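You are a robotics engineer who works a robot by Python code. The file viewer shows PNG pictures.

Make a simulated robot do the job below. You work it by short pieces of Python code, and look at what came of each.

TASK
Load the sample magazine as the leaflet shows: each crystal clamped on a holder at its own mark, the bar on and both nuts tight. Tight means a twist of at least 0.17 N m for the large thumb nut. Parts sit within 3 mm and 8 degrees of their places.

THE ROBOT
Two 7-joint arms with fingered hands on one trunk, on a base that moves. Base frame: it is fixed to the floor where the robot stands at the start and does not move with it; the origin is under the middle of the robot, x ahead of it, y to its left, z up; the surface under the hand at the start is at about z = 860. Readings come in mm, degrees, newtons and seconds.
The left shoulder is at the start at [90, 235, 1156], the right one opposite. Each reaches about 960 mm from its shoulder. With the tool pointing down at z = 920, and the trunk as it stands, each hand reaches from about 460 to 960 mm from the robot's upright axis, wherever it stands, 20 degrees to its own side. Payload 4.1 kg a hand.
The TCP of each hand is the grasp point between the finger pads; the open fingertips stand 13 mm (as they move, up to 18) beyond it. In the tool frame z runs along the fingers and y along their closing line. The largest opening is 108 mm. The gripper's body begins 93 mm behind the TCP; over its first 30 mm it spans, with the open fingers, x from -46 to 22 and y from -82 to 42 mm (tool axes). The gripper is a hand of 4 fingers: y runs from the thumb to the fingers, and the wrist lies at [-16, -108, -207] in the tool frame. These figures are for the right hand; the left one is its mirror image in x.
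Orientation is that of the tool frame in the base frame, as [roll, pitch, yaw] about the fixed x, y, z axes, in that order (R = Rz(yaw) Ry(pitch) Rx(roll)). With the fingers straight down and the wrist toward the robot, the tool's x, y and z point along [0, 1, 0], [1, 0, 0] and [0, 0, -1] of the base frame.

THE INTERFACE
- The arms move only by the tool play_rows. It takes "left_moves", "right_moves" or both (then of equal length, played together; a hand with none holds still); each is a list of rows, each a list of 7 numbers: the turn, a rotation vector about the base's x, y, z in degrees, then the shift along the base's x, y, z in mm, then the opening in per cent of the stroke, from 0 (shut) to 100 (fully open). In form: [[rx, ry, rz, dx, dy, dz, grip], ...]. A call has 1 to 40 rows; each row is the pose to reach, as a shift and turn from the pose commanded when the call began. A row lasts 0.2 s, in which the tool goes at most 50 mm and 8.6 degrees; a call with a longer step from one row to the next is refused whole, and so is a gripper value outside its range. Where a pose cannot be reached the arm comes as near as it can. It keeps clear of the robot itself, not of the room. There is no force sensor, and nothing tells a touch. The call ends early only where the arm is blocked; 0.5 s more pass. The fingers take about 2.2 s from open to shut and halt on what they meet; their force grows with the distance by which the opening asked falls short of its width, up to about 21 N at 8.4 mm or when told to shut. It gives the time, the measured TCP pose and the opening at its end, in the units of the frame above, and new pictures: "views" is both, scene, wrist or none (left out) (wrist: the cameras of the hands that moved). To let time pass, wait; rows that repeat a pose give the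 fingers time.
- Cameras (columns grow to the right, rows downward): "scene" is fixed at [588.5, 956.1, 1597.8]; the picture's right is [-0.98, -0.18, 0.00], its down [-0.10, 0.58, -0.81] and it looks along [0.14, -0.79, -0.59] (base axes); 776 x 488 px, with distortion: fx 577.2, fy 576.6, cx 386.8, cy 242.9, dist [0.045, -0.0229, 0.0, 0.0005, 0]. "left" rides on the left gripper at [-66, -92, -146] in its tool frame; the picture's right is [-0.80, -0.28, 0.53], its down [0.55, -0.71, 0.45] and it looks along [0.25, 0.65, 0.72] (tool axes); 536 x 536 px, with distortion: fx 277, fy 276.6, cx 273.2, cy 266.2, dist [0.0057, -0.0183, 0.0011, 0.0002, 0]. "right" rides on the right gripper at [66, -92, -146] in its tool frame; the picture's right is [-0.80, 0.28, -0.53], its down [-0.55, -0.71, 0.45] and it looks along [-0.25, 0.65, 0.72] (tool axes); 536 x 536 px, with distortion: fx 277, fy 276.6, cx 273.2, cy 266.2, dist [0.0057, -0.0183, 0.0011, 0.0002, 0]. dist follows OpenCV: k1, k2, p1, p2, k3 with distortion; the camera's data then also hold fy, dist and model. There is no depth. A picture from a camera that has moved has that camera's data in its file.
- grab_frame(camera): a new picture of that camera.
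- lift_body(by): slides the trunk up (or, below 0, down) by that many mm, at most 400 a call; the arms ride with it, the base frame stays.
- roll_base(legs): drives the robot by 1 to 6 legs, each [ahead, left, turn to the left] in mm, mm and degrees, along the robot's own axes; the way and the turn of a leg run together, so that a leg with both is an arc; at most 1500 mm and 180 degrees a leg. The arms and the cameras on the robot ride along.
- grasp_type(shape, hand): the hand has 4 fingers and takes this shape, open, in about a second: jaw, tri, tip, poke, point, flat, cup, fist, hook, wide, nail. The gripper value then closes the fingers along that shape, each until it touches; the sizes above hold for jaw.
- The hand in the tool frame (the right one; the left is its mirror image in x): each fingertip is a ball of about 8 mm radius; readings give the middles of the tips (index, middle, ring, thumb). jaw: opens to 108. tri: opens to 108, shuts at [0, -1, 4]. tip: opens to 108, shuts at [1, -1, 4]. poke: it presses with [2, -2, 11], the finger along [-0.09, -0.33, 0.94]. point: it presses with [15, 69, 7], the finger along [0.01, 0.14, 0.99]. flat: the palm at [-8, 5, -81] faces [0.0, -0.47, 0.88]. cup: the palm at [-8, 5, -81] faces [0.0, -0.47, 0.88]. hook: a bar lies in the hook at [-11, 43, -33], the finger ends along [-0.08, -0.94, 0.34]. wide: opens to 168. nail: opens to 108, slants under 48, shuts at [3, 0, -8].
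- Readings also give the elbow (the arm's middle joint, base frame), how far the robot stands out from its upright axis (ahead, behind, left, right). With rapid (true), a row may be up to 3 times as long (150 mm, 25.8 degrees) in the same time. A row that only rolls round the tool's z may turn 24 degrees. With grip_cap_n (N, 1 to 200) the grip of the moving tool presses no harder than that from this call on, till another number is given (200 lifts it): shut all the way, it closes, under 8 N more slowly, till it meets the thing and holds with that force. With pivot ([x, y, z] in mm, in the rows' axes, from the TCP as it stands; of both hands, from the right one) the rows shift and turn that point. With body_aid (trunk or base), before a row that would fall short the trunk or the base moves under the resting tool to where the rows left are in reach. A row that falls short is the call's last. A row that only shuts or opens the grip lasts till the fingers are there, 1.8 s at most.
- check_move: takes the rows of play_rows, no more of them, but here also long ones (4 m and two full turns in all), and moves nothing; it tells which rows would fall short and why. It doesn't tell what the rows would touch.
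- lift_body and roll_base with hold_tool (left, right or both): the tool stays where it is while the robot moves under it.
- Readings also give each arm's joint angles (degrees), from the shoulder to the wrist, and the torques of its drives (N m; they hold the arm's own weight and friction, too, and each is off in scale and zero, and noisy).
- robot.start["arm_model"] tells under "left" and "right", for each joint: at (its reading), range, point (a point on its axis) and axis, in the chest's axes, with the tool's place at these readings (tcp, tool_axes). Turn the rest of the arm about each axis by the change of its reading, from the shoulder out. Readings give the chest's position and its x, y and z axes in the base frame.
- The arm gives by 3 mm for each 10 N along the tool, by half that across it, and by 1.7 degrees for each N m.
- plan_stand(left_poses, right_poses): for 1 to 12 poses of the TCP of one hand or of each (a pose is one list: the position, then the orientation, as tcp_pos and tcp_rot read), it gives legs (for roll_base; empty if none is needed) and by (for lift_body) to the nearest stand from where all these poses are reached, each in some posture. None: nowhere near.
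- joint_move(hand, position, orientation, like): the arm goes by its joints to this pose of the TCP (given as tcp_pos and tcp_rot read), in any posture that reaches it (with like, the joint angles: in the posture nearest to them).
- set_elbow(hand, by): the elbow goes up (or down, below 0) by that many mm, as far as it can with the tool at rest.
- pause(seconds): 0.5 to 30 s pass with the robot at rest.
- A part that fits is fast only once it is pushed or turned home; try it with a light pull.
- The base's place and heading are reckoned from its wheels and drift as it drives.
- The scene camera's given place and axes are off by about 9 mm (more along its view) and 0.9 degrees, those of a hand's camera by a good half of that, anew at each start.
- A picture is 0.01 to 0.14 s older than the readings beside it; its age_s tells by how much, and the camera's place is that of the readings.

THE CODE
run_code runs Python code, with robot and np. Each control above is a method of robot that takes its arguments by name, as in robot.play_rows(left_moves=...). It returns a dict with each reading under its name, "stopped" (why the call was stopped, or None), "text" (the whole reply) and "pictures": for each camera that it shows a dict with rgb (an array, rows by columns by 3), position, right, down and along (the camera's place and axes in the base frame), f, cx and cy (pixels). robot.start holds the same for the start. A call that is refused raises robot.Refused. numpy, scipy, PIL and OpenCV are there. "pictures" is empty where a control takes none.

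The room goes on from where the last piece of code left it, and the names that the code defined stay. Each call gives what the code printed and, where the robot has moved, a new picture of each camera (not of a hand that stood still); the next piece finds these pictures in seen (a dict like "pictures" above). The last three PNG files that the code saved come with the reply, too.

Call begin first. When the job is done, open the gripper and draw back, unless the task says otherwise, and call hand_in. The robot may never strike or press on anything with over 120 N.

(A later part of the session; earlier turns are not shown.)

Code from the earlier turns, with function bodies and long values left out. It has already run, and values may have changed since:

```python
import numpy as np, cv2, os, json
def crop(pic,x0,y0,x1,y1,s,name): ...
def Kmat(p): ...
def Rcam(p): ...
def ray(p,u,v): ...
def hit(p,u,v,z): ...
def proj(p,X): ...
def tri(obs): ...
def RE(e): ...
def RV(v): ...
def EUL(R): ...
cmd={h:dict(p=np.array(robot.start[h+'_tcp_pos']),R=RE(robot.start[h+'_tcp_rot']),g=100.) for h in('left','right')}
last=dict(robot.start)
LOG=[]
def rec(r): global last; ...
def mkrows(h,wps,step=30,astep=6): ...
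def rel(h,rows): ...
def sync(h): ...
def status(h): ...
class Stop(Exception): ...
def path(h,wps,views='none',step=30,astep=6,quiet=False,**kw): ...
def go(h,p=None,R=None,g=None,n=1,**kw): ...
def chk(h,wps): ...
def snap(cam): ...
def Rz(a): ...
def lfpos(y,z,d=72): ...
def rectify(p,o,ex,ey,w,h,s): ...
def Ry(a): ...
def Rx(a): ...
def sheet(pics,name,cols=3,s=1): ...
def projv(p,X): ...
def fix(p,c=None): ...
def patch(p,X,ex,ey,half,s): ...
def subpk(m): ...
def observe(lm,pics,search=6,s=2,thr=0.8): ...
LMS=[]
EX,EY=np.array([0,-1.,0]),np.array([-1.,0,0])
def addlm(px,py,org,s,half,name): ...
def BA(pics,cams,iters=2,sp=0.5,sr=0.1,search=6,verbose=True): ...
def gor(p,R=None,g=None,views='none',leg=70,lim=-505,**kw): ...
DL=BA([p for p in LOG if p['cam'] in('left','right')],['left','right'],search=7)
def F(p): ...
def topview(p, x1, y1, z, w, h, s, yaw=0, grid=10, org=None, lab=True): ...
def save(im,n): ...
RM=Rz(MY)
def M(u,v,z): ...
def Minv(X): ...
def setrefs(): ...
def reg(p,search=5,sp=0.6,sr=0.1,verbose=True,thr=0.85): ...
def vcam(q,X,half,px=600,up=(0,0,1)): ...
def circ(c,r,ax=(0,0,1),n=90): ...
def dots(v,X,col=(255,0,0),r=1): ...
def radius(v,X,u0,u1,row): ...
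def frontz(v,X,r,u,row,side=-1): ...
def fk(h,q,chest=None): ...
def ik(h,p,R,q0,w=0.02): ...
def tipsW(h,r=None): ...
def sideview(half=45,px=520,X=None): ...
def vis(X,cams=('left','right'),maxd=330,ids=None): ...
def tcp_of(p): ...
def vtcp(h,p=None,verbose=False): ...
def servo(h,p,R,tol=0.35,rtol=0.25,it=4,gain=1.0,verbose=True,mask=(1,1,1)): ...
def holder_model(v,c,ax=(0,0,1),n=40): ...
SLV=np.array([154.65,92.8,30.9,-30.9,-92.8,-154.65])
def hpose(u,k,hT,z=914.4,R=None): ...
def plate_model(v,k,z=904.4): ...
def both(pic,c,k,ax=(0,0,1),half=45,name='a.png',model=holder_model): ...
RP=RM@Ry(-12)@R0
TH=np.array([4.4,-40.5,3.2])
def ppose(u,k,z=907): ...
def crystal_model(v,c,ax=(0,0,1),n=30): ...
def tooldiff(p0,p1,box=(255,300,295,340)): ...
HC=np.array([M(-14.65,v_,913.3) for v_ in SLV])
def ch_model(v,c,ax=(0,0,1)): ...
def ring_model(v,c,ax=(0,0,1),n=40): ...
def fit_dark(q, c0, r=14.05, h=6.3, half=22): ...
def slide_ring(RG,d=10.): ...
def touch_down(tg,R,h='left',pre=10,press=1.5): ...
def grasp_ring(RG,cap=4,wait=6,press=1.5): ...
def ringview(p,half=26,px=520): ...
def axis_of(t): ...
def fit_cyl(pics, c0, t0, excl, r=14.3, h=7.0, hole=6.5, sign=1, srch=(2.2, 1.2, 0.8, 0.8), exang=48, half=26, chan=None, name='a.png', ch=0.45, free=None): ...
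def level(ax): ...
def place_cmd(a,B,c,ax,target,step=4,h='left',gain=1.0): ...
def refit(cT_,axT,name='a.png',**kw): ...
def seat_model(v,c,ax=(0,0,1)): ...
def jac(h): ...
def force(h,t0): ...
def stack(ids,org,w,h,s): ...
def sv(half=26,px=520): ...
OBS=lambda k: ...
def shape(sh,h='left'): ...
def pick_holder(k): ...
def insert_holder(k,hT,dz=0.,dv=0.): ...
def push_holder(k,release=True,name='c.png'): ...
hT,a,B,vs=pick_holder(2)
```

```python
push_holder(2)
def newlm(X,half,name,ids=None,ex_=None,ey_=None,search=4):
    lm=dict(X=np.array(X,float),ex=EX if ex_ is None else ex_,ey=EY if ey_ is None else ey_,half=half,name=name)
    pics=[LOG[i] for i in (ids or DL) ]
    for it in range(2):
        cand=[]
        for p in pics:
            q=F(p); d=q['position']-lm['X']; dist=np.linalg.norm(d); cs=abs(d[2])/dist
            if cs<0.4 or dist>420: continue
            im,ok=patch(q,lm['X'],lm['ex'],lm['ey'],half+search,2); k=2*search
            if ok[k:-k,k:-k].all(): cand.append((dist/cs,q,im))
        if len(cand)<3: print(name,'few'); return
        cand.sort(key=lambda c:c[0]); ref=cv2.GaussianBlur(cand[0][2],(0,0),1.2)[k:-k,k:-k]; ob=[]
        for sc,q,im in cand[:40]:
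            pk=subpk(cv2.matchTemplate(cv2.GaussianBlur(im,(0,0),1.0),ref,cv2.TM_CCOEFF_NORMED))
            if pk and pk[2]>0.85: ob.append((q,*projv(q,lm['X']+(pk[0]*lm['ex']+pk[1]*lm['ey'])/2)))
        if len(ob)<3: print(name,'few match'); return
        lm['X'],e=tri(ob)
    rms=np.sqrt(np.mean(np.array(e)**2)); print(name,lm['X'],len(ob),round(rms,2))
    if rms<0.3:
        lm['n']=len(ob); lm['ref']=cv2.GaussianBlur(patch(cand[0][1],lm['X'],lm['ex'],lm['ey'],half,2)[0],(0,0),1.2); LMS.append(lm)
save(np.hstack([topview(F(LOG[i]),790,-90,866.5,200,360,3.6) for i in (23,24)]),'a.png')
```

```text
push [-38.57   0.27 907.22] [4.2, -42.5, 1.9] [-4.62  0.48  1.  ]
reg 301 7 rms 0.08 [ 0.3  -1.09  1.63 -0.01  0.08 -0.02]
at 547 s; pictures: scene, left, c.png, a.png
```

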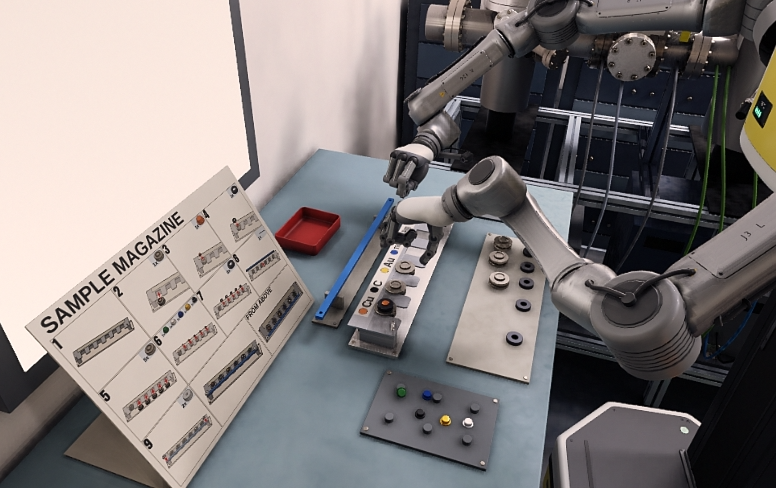

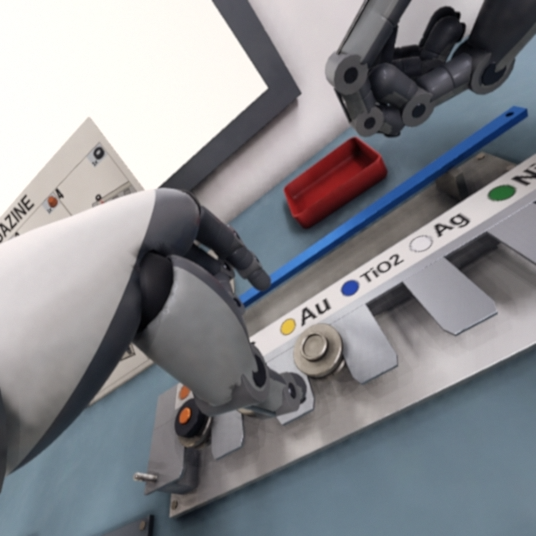

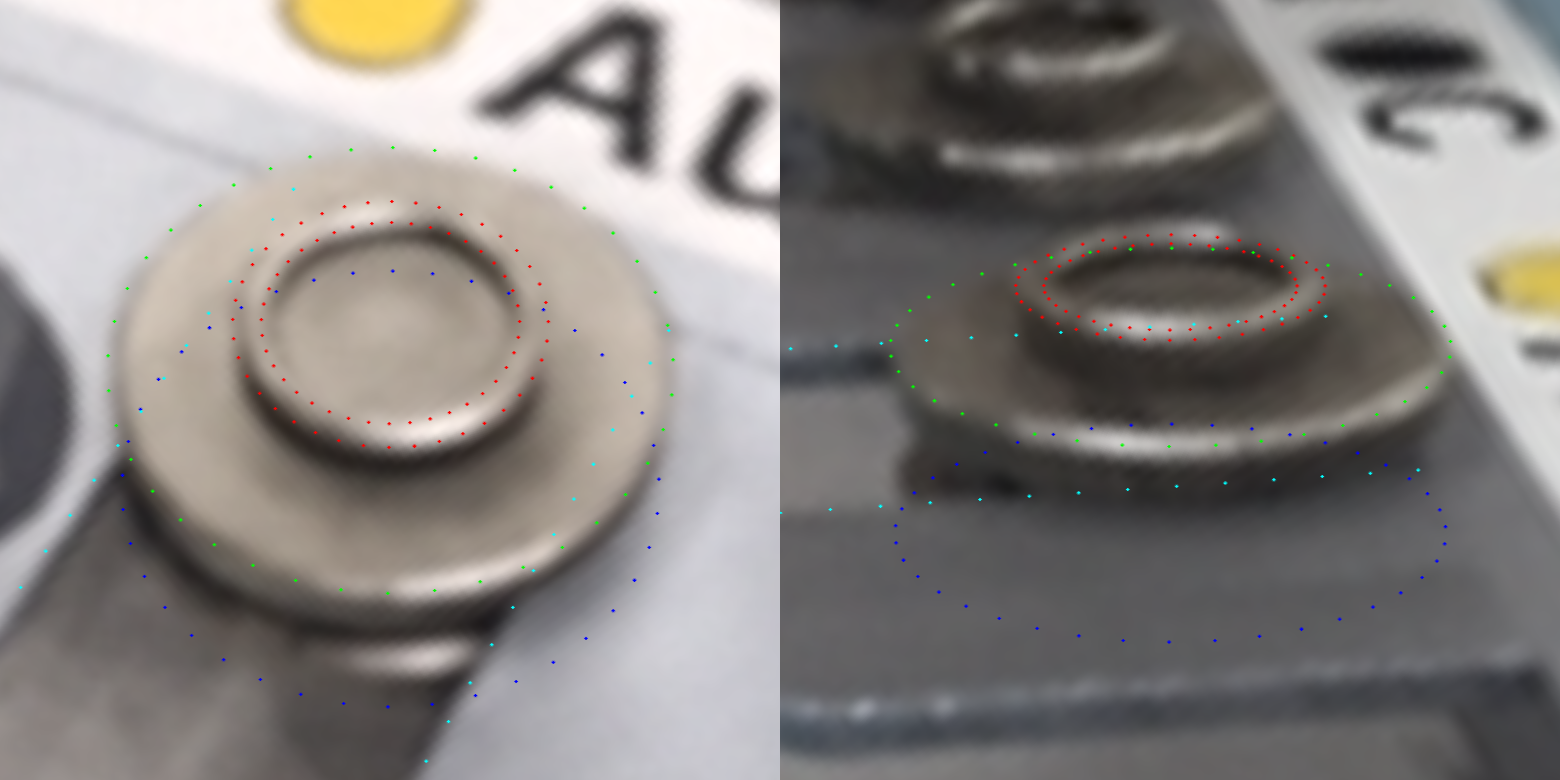

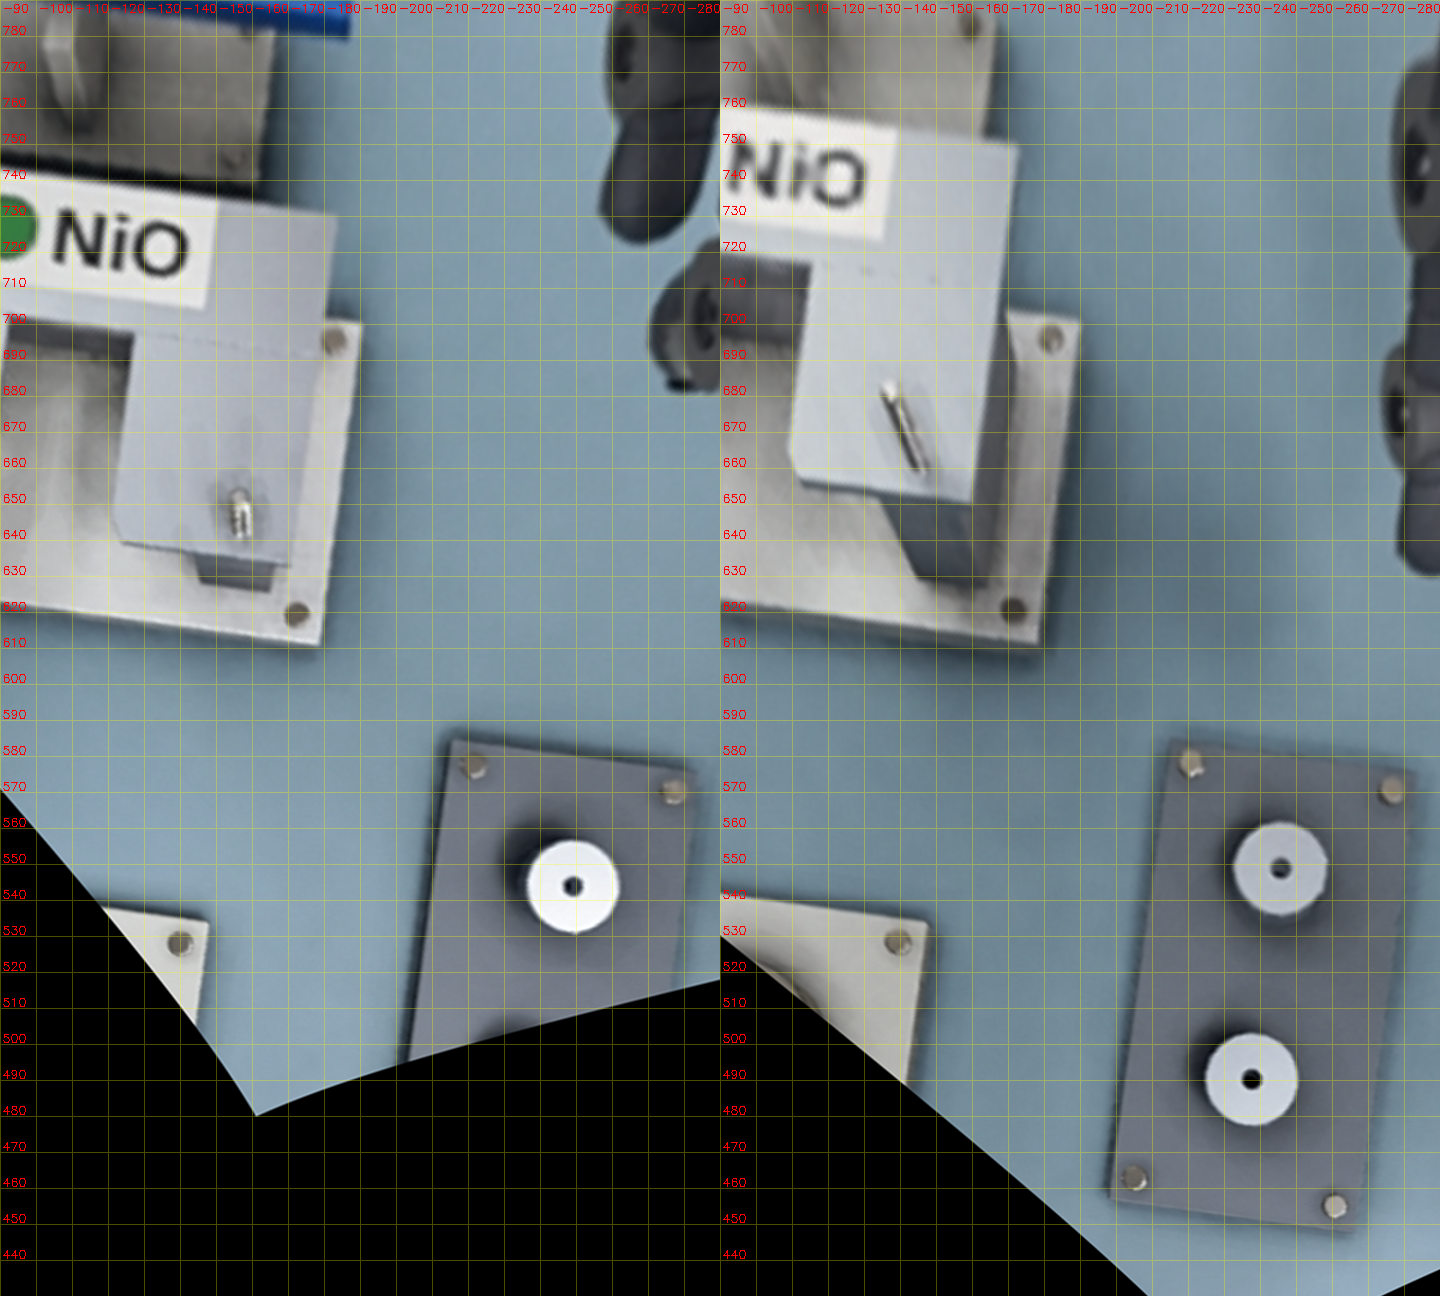

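```python
for nm,X,hf in [('mb1',(694.5,-182.5,869),8),('mb2',(619,-172,869),8),('nt1',(577,-221.5,866.8),7),('nt2',(570,-277,866.8),7),('ht1',(528,-140,866.8),8),('nt3',(462.5,-205,866.8),7),('nt4',(455,-261,866.8),7),
                ('pc1',M(35,-214.3,904.4),7),('lc1',M(9,-185.5,904.5),7),('lc2',M(35,-185.5,904.5),6),('tO',M(22,-172,904.5),9),('pc3',M(35,214.3,904.4),7),('lc3',M(9,185.5,904.5),7)]:
    newlm(X,hf,nm)
hT,a,B,vs=pick_holder(3)
```

```text
mb1 few match
mb2 [ 618.93 -172.24  868.29] 5 0.16
nt1 few match
nt2 few
ht1 few match
nt3 few
nt4 few
pc1 [ 706.51 -180.49  904.14] 11 0.26
lc1 [ 683.83 -148.84  904.84] 12 0.15
lc2 [ 709.37 -151.09  904.81] 17 1.33
tO [ 698.64 -137.36  904.8 ] 23 0.08
pc3 [764.81 244.38 904.32] 18 0.23
lc3 [735.13 218.28 904.22] 26 0.19
right t 547.8 p [ 720.8 -114.7  975.7] err [ 1.14 -0.89  0.7 ] rerr [ 0.41 -0.04 -0.  ] open 0.1 q [74.2, 41.5, -112.5, 52.1, -135.0, -56.2, -132.0]
  elbow [434.2, -390.3, 1288.8] [758.0, 289.0, 465.0, 473.0]
at grasp [0.11 0.02 0.04]
36.9 [0.1, 25.5, 4.6] [2.7, -24.8, 3.1]
hT [ 0.99 -1.45 -2.84]
[-65.35   0.03 913.83]
reg 310 4 rms 0.07 [ 0.39 -0.31  0.11 -0.12  0.1   0.  ]
at 565 s; pictures: scene, right, left, b.png, a.png
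```

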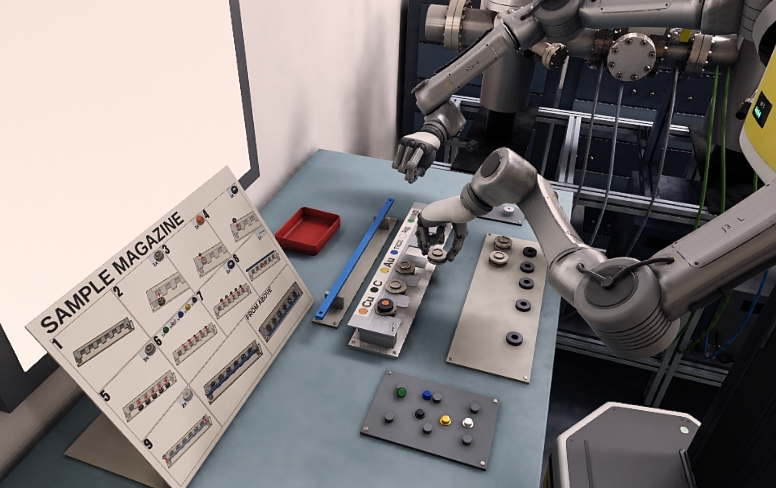

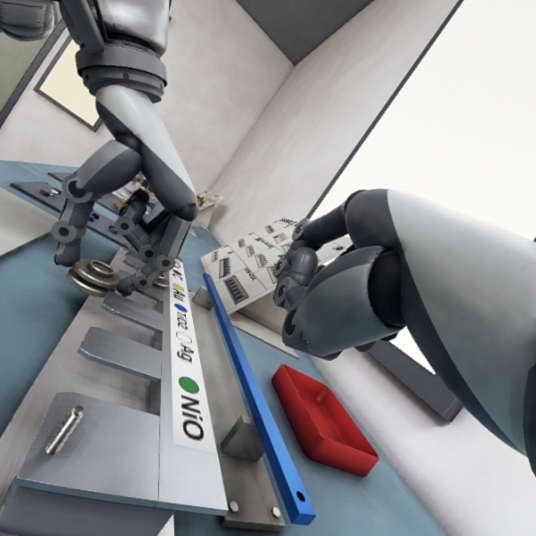

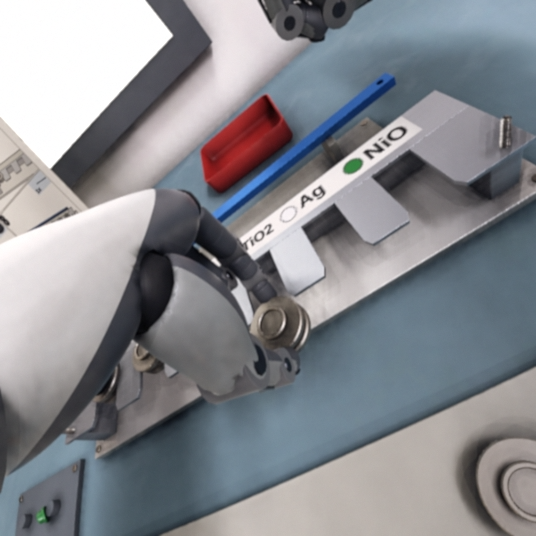

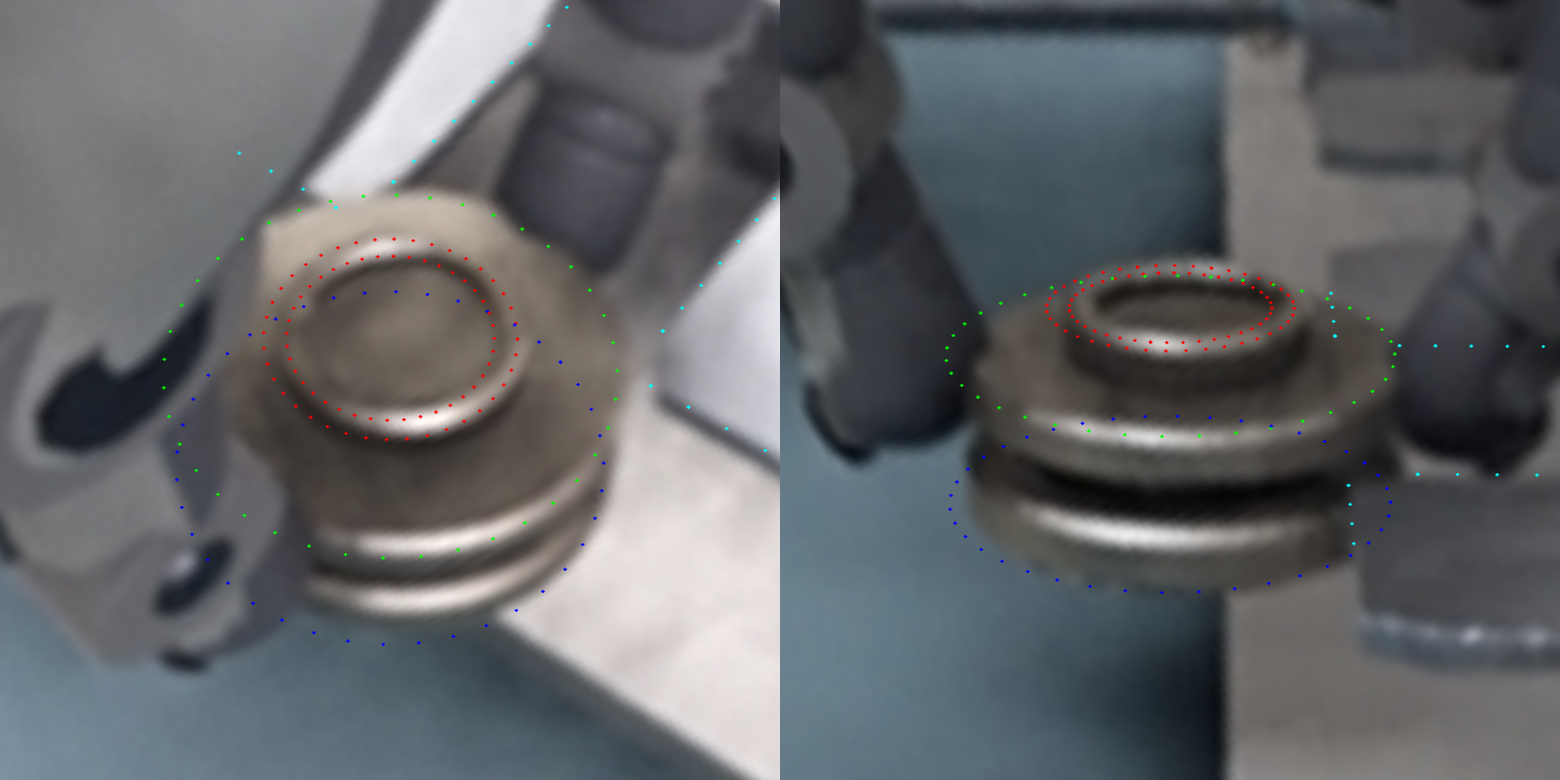

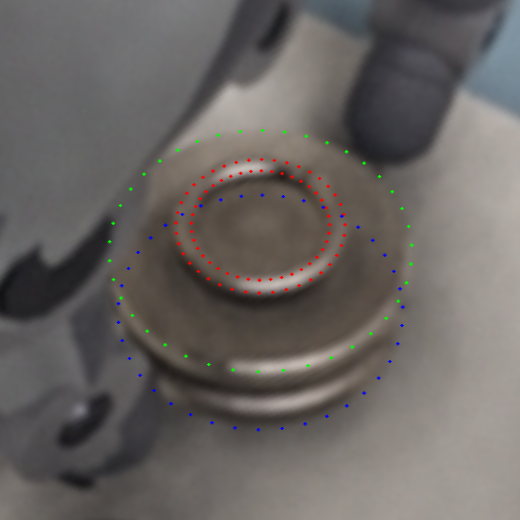

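```python
hT=hT+[0,1.1,0]
insert_holder(3,hT,dz=0.0)
```

```text
-59 [-58.47  -0.44 913.39] [-1.1, 26.0, 4.3] [2.7, -24.8, 3.1] [ 1.68 -0.49 -1.94]
-54 [-54.61   0.38 913.47] [-1.1, 26.0, 4.3] [1.8, -25.6, 3.5] [-0.68 -0.57  0.94]
-48 [-47.59  -0.35 913.52] [-1.1, 26.0, 4.3] [1.8, -25.6, 3.5] [-0.51  0.01  0.58]
-41 [-41.31  -0.2  913.4 ] [-1.1, 26.0, 4.3] [1.8, -25.6, 3.5] [-1.01  0.4   1.  ]
reg 316 4 rms 0.07 [ 0.41 -0.25  0.08 -0.11  0.09 -0.  ]
at 570 s; pictures: scene, left, a.png
```

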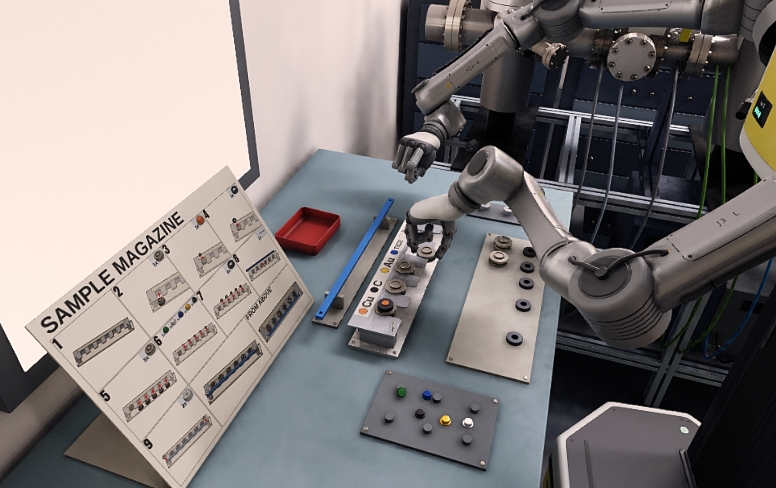

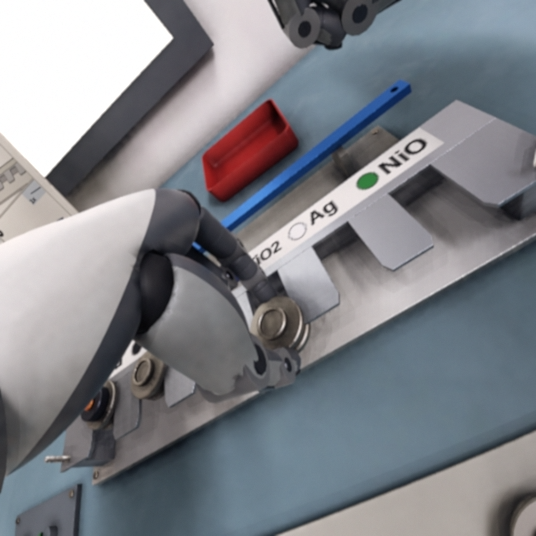

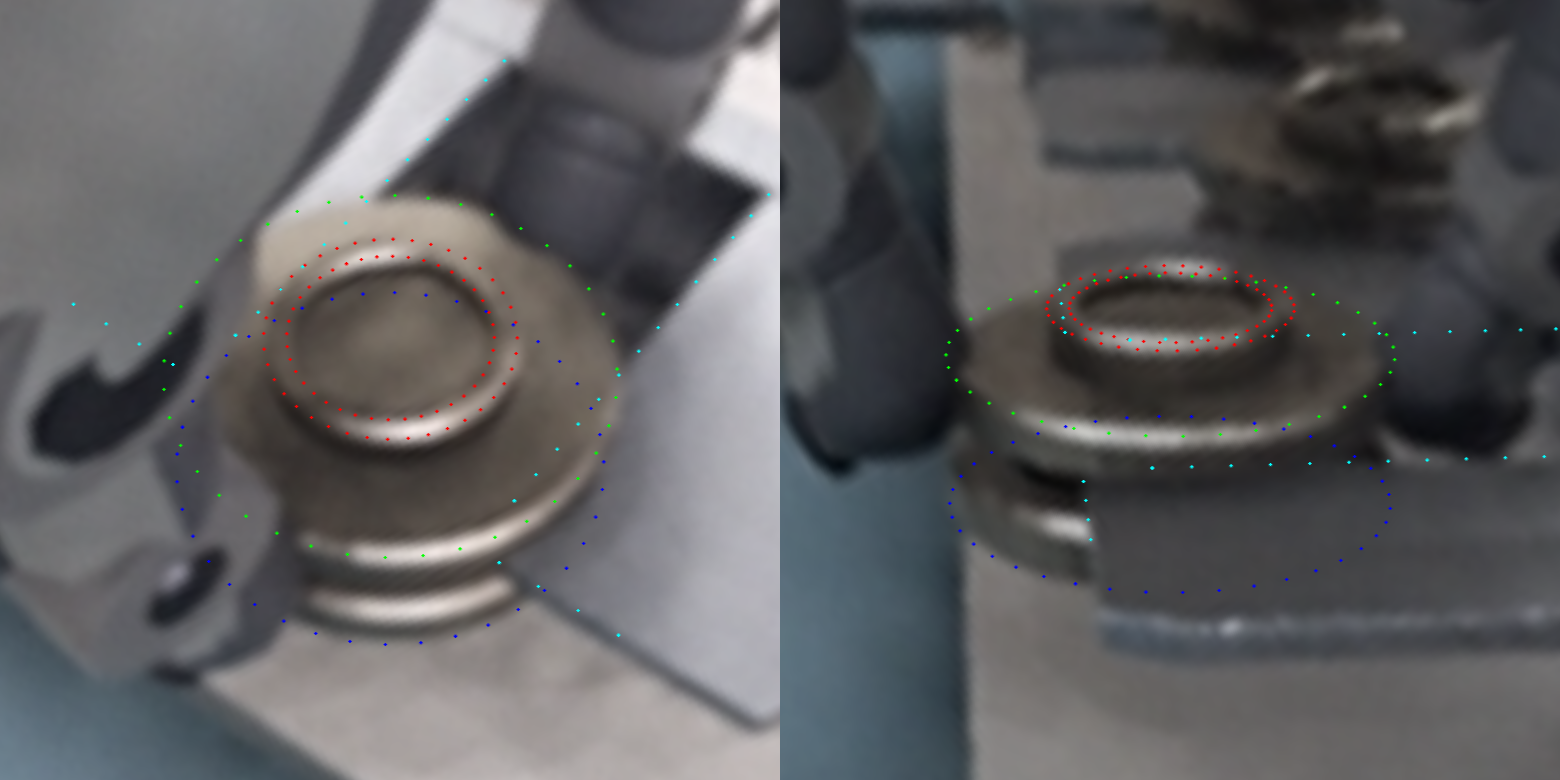

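```python
push_holder(3)
hT,a,B,vs=pick_holder(4); print(last['left_elbow'],last['left_joint angles'])
```

```text
push [-39.03  -0.38 906.17] [4.7, -42.6, 3.5] [-5.04  0.24  1.16]
reg 323 5 rms 0.08 [ 0.25 -0.29  0.34 -0.11  0.09 -0.01]
right t 585.0 p [ 712.4 -175.3  974.1] err [ 1.2  -0.17 -0.9 ] rerr [ 0.44  0.05 -0.1 ] open 0.1 q [72.6, 45.7, -113.2, 50.7, -137.2, -61.6, -130.5]
  elbow [416.8, -421.5, 1290.9] [750.0, 289.0, 413.0, 501.0]
at grasp [ 0.31 -0.21  0.2 ]
35.1 [-1.3, 26.1, 4.0] [2.5, -25.0, 3.6]
hT [ 0.99 -1.45 -2.69]
[-65.2    0.08 913.02]
reg 332 7 rms 0.09 [-1.14 -0.32  0.37 -0.09  0.13  0.01]
[377.7, 294.0, 1101.8] [47.4, 18.8, -69.9, 95.0, 14.4, -79.1, 74.8]
at 601 s; pictures: scene, right, left, c.png, b.png, a.png
```

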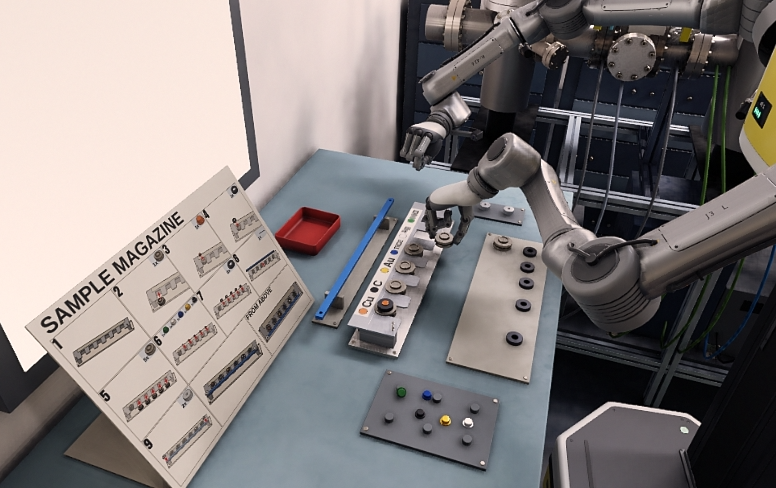

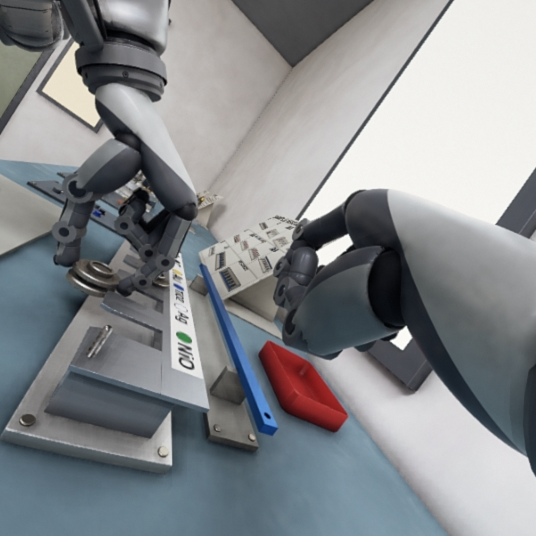

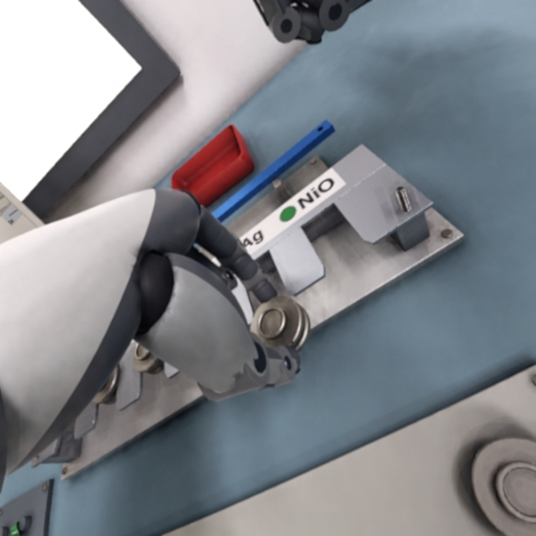

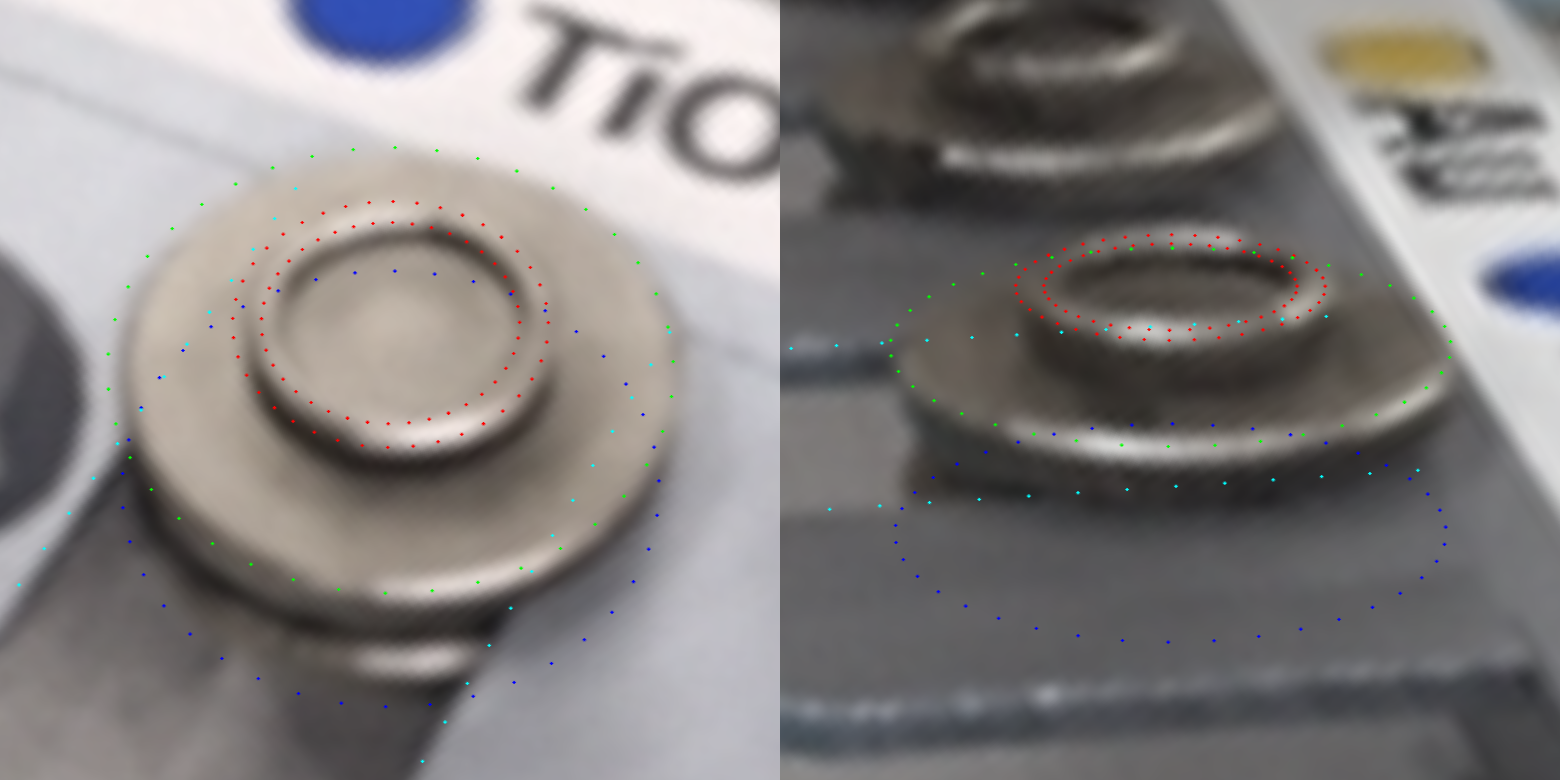

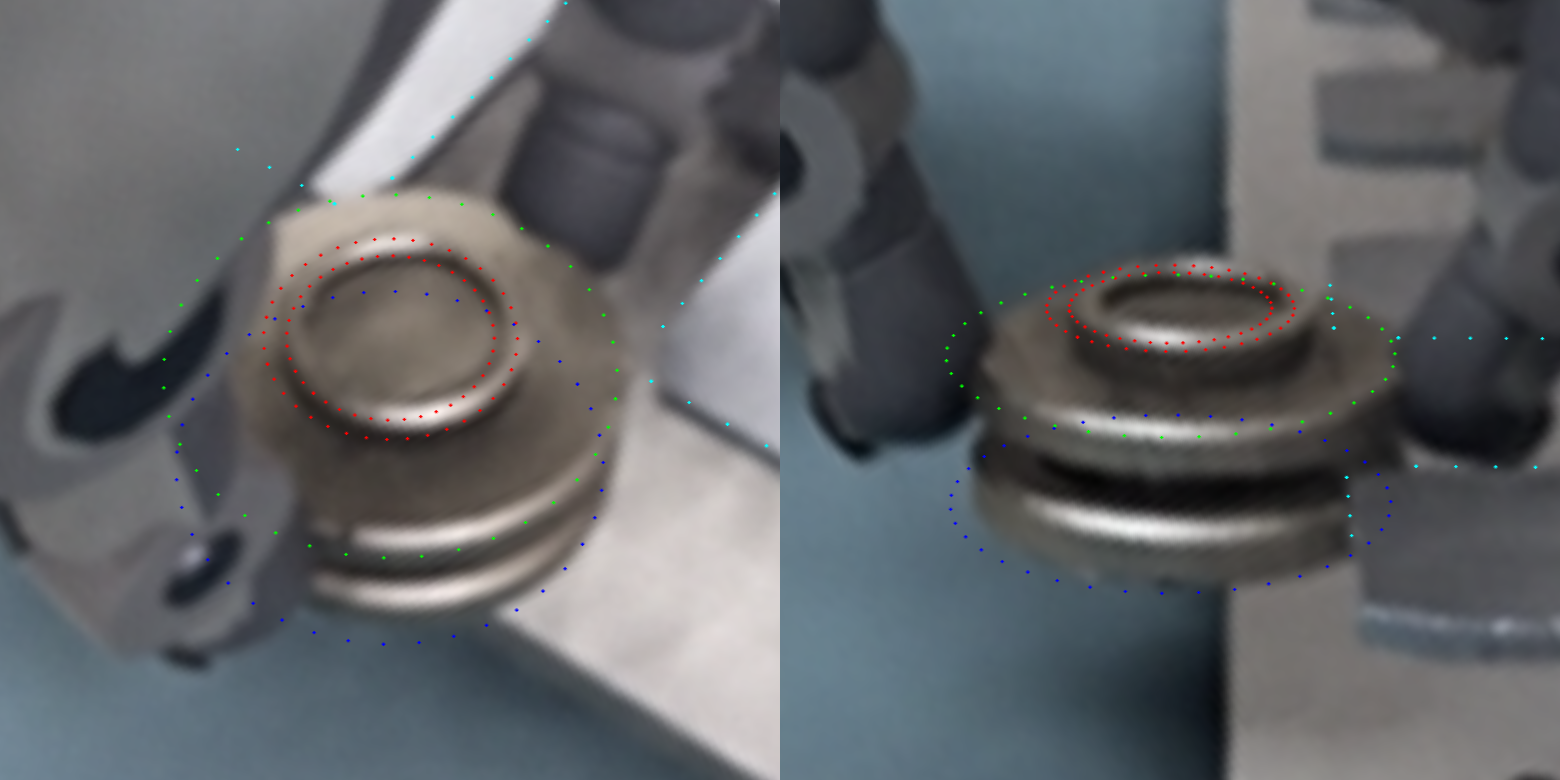

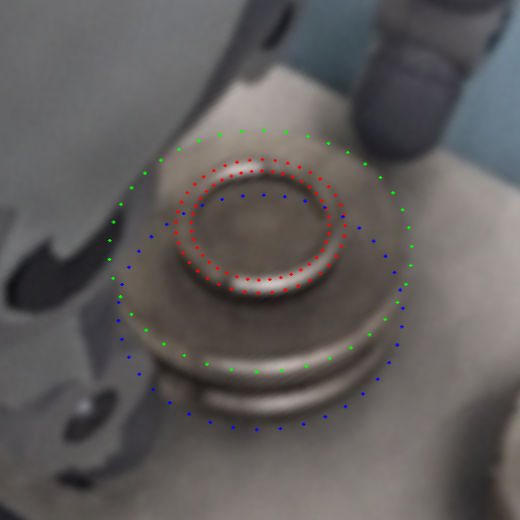

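```python
hT=hT+[0,1.5,-0.5]
insert_holder(4,hT,dz=0.0,dv=-0.15)
```

```text
-59 [-58.77   0.01 913.26] [-1.3, 26.4, 3.8] [2.5, -25.0, 3.6] [ 0.06  0.12 -0.66]
-54 [-54.07   0.21 914.59] [-1.3, 26.4, 3.8] [2.5, -25.0, 3.6] [ 0.21  0.19 -0.94]
-48 [-48.13   0.07 913.59] [-0.8, 25.2, 4.3] [2.5, -25.0, 3.6] [ 0.5   0.46 -0.26]
-41 [-41.46   0.41 913.43] [-0.8, 25.2, 4.3] [2.5, -25.0, 3.6] [-1.01 -0.48  2.3 ]
reg 338 7 rms 0.09 [-1.15 -0.3   0.4  -0.09  0.13  0.01]
at 607 s; pictures: scene, left, a.png
```

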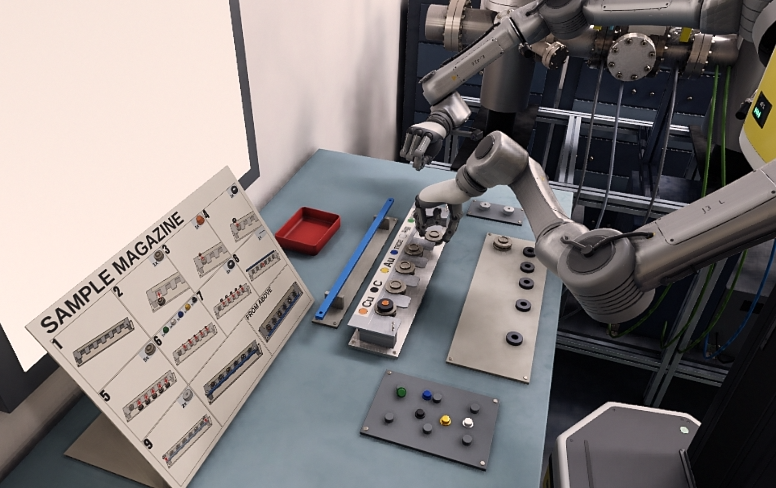

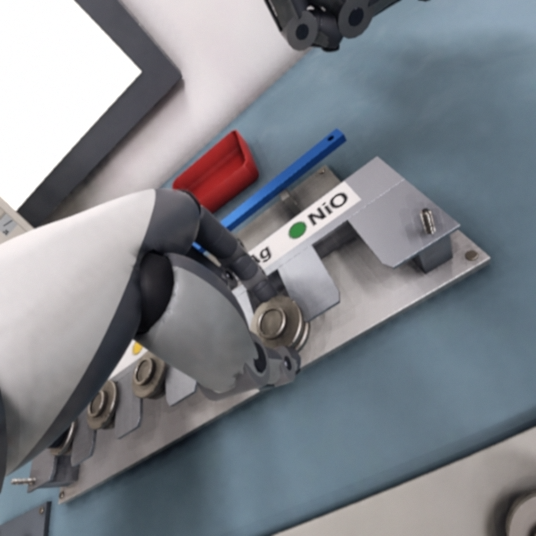

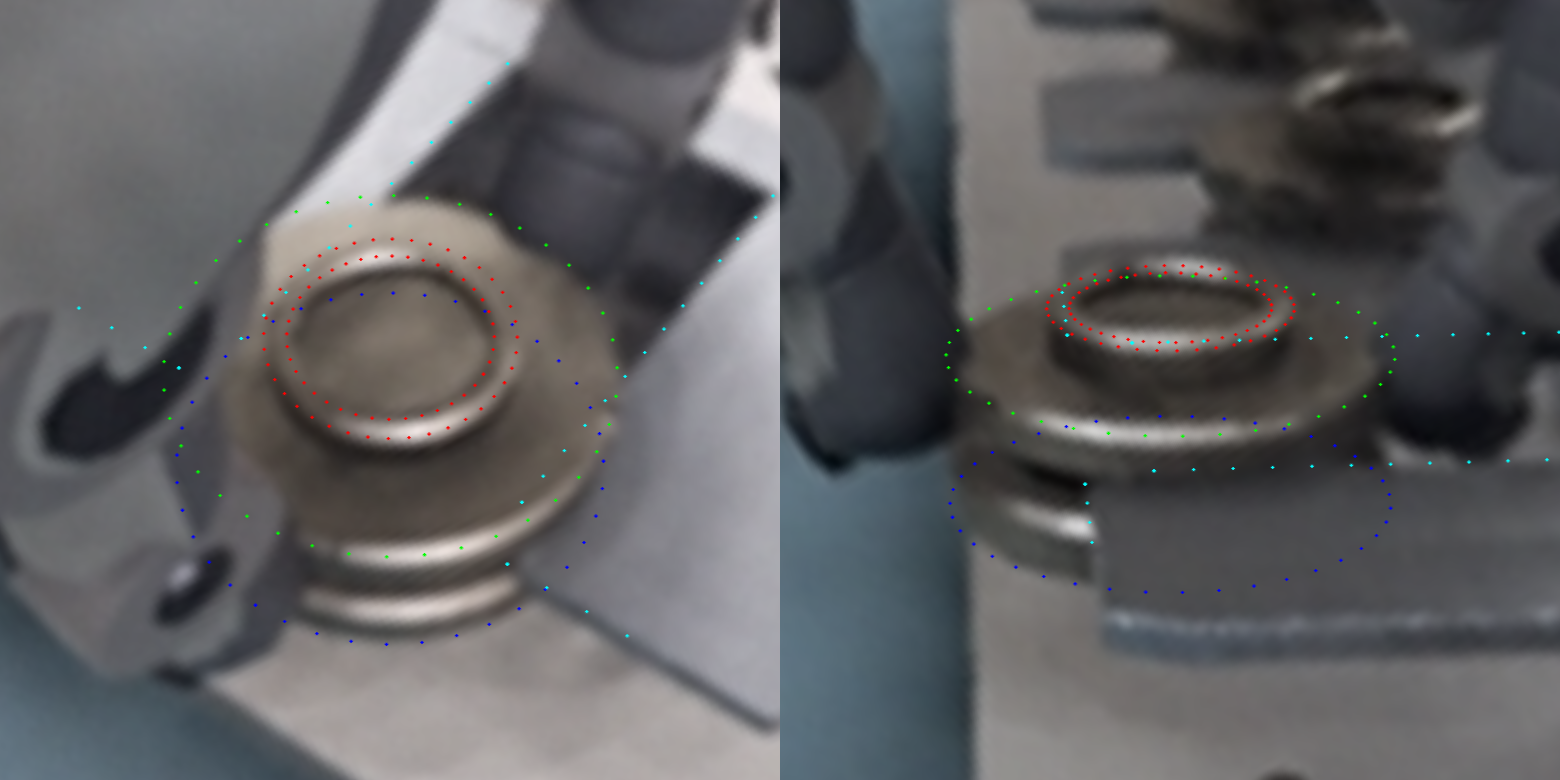

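```python
push_holder(4)
hT,a,B,vs=pick_holder(5); print(last['left_elbow'],last['left_joint angles'])
```

```text
push [-38.09  -0.73 906.5 ] [3.7, -43.0, 2.3] [-3.39  0.47  0.25]
reg 345 6 rms 0.1 [-1.1  -0.34  0.42 -0.08  0.12  0.  ]
right t 621.3 p [ 704.5 -238.1  974.9] err [ 1.74 -1.7  -0.1 ] rerr [ 0.44  0.05 -0.1 ] open 0.1 q [71.4, 48.6, -116.0, 46.6, -137.2, -68.9, -129.1]
  elbow [411.0, -440.5, 1291.4] [741.0, 289.0, 359.0, 531.0]
at grasp [ 0.15 -0.14  0.47]
34.3 [-0.7, 24.9, 4.6] [2.2, -26.2, 2.9]
hT [ 0.99 -1.45 -2.31]
[-64.55   0.07 913.32]
reg 355 4 rms 0.08 [ 0.27 -1.63  0.89 -0.14 -0.02  0.02]
[378.3, 234.8, 1099.9] [49.3, 10.5, -70.5, 88.3, 13.3, -80.7, 76.1]
at 639 s; pictures: scene, right, left, c.png, b.png, a.png
```

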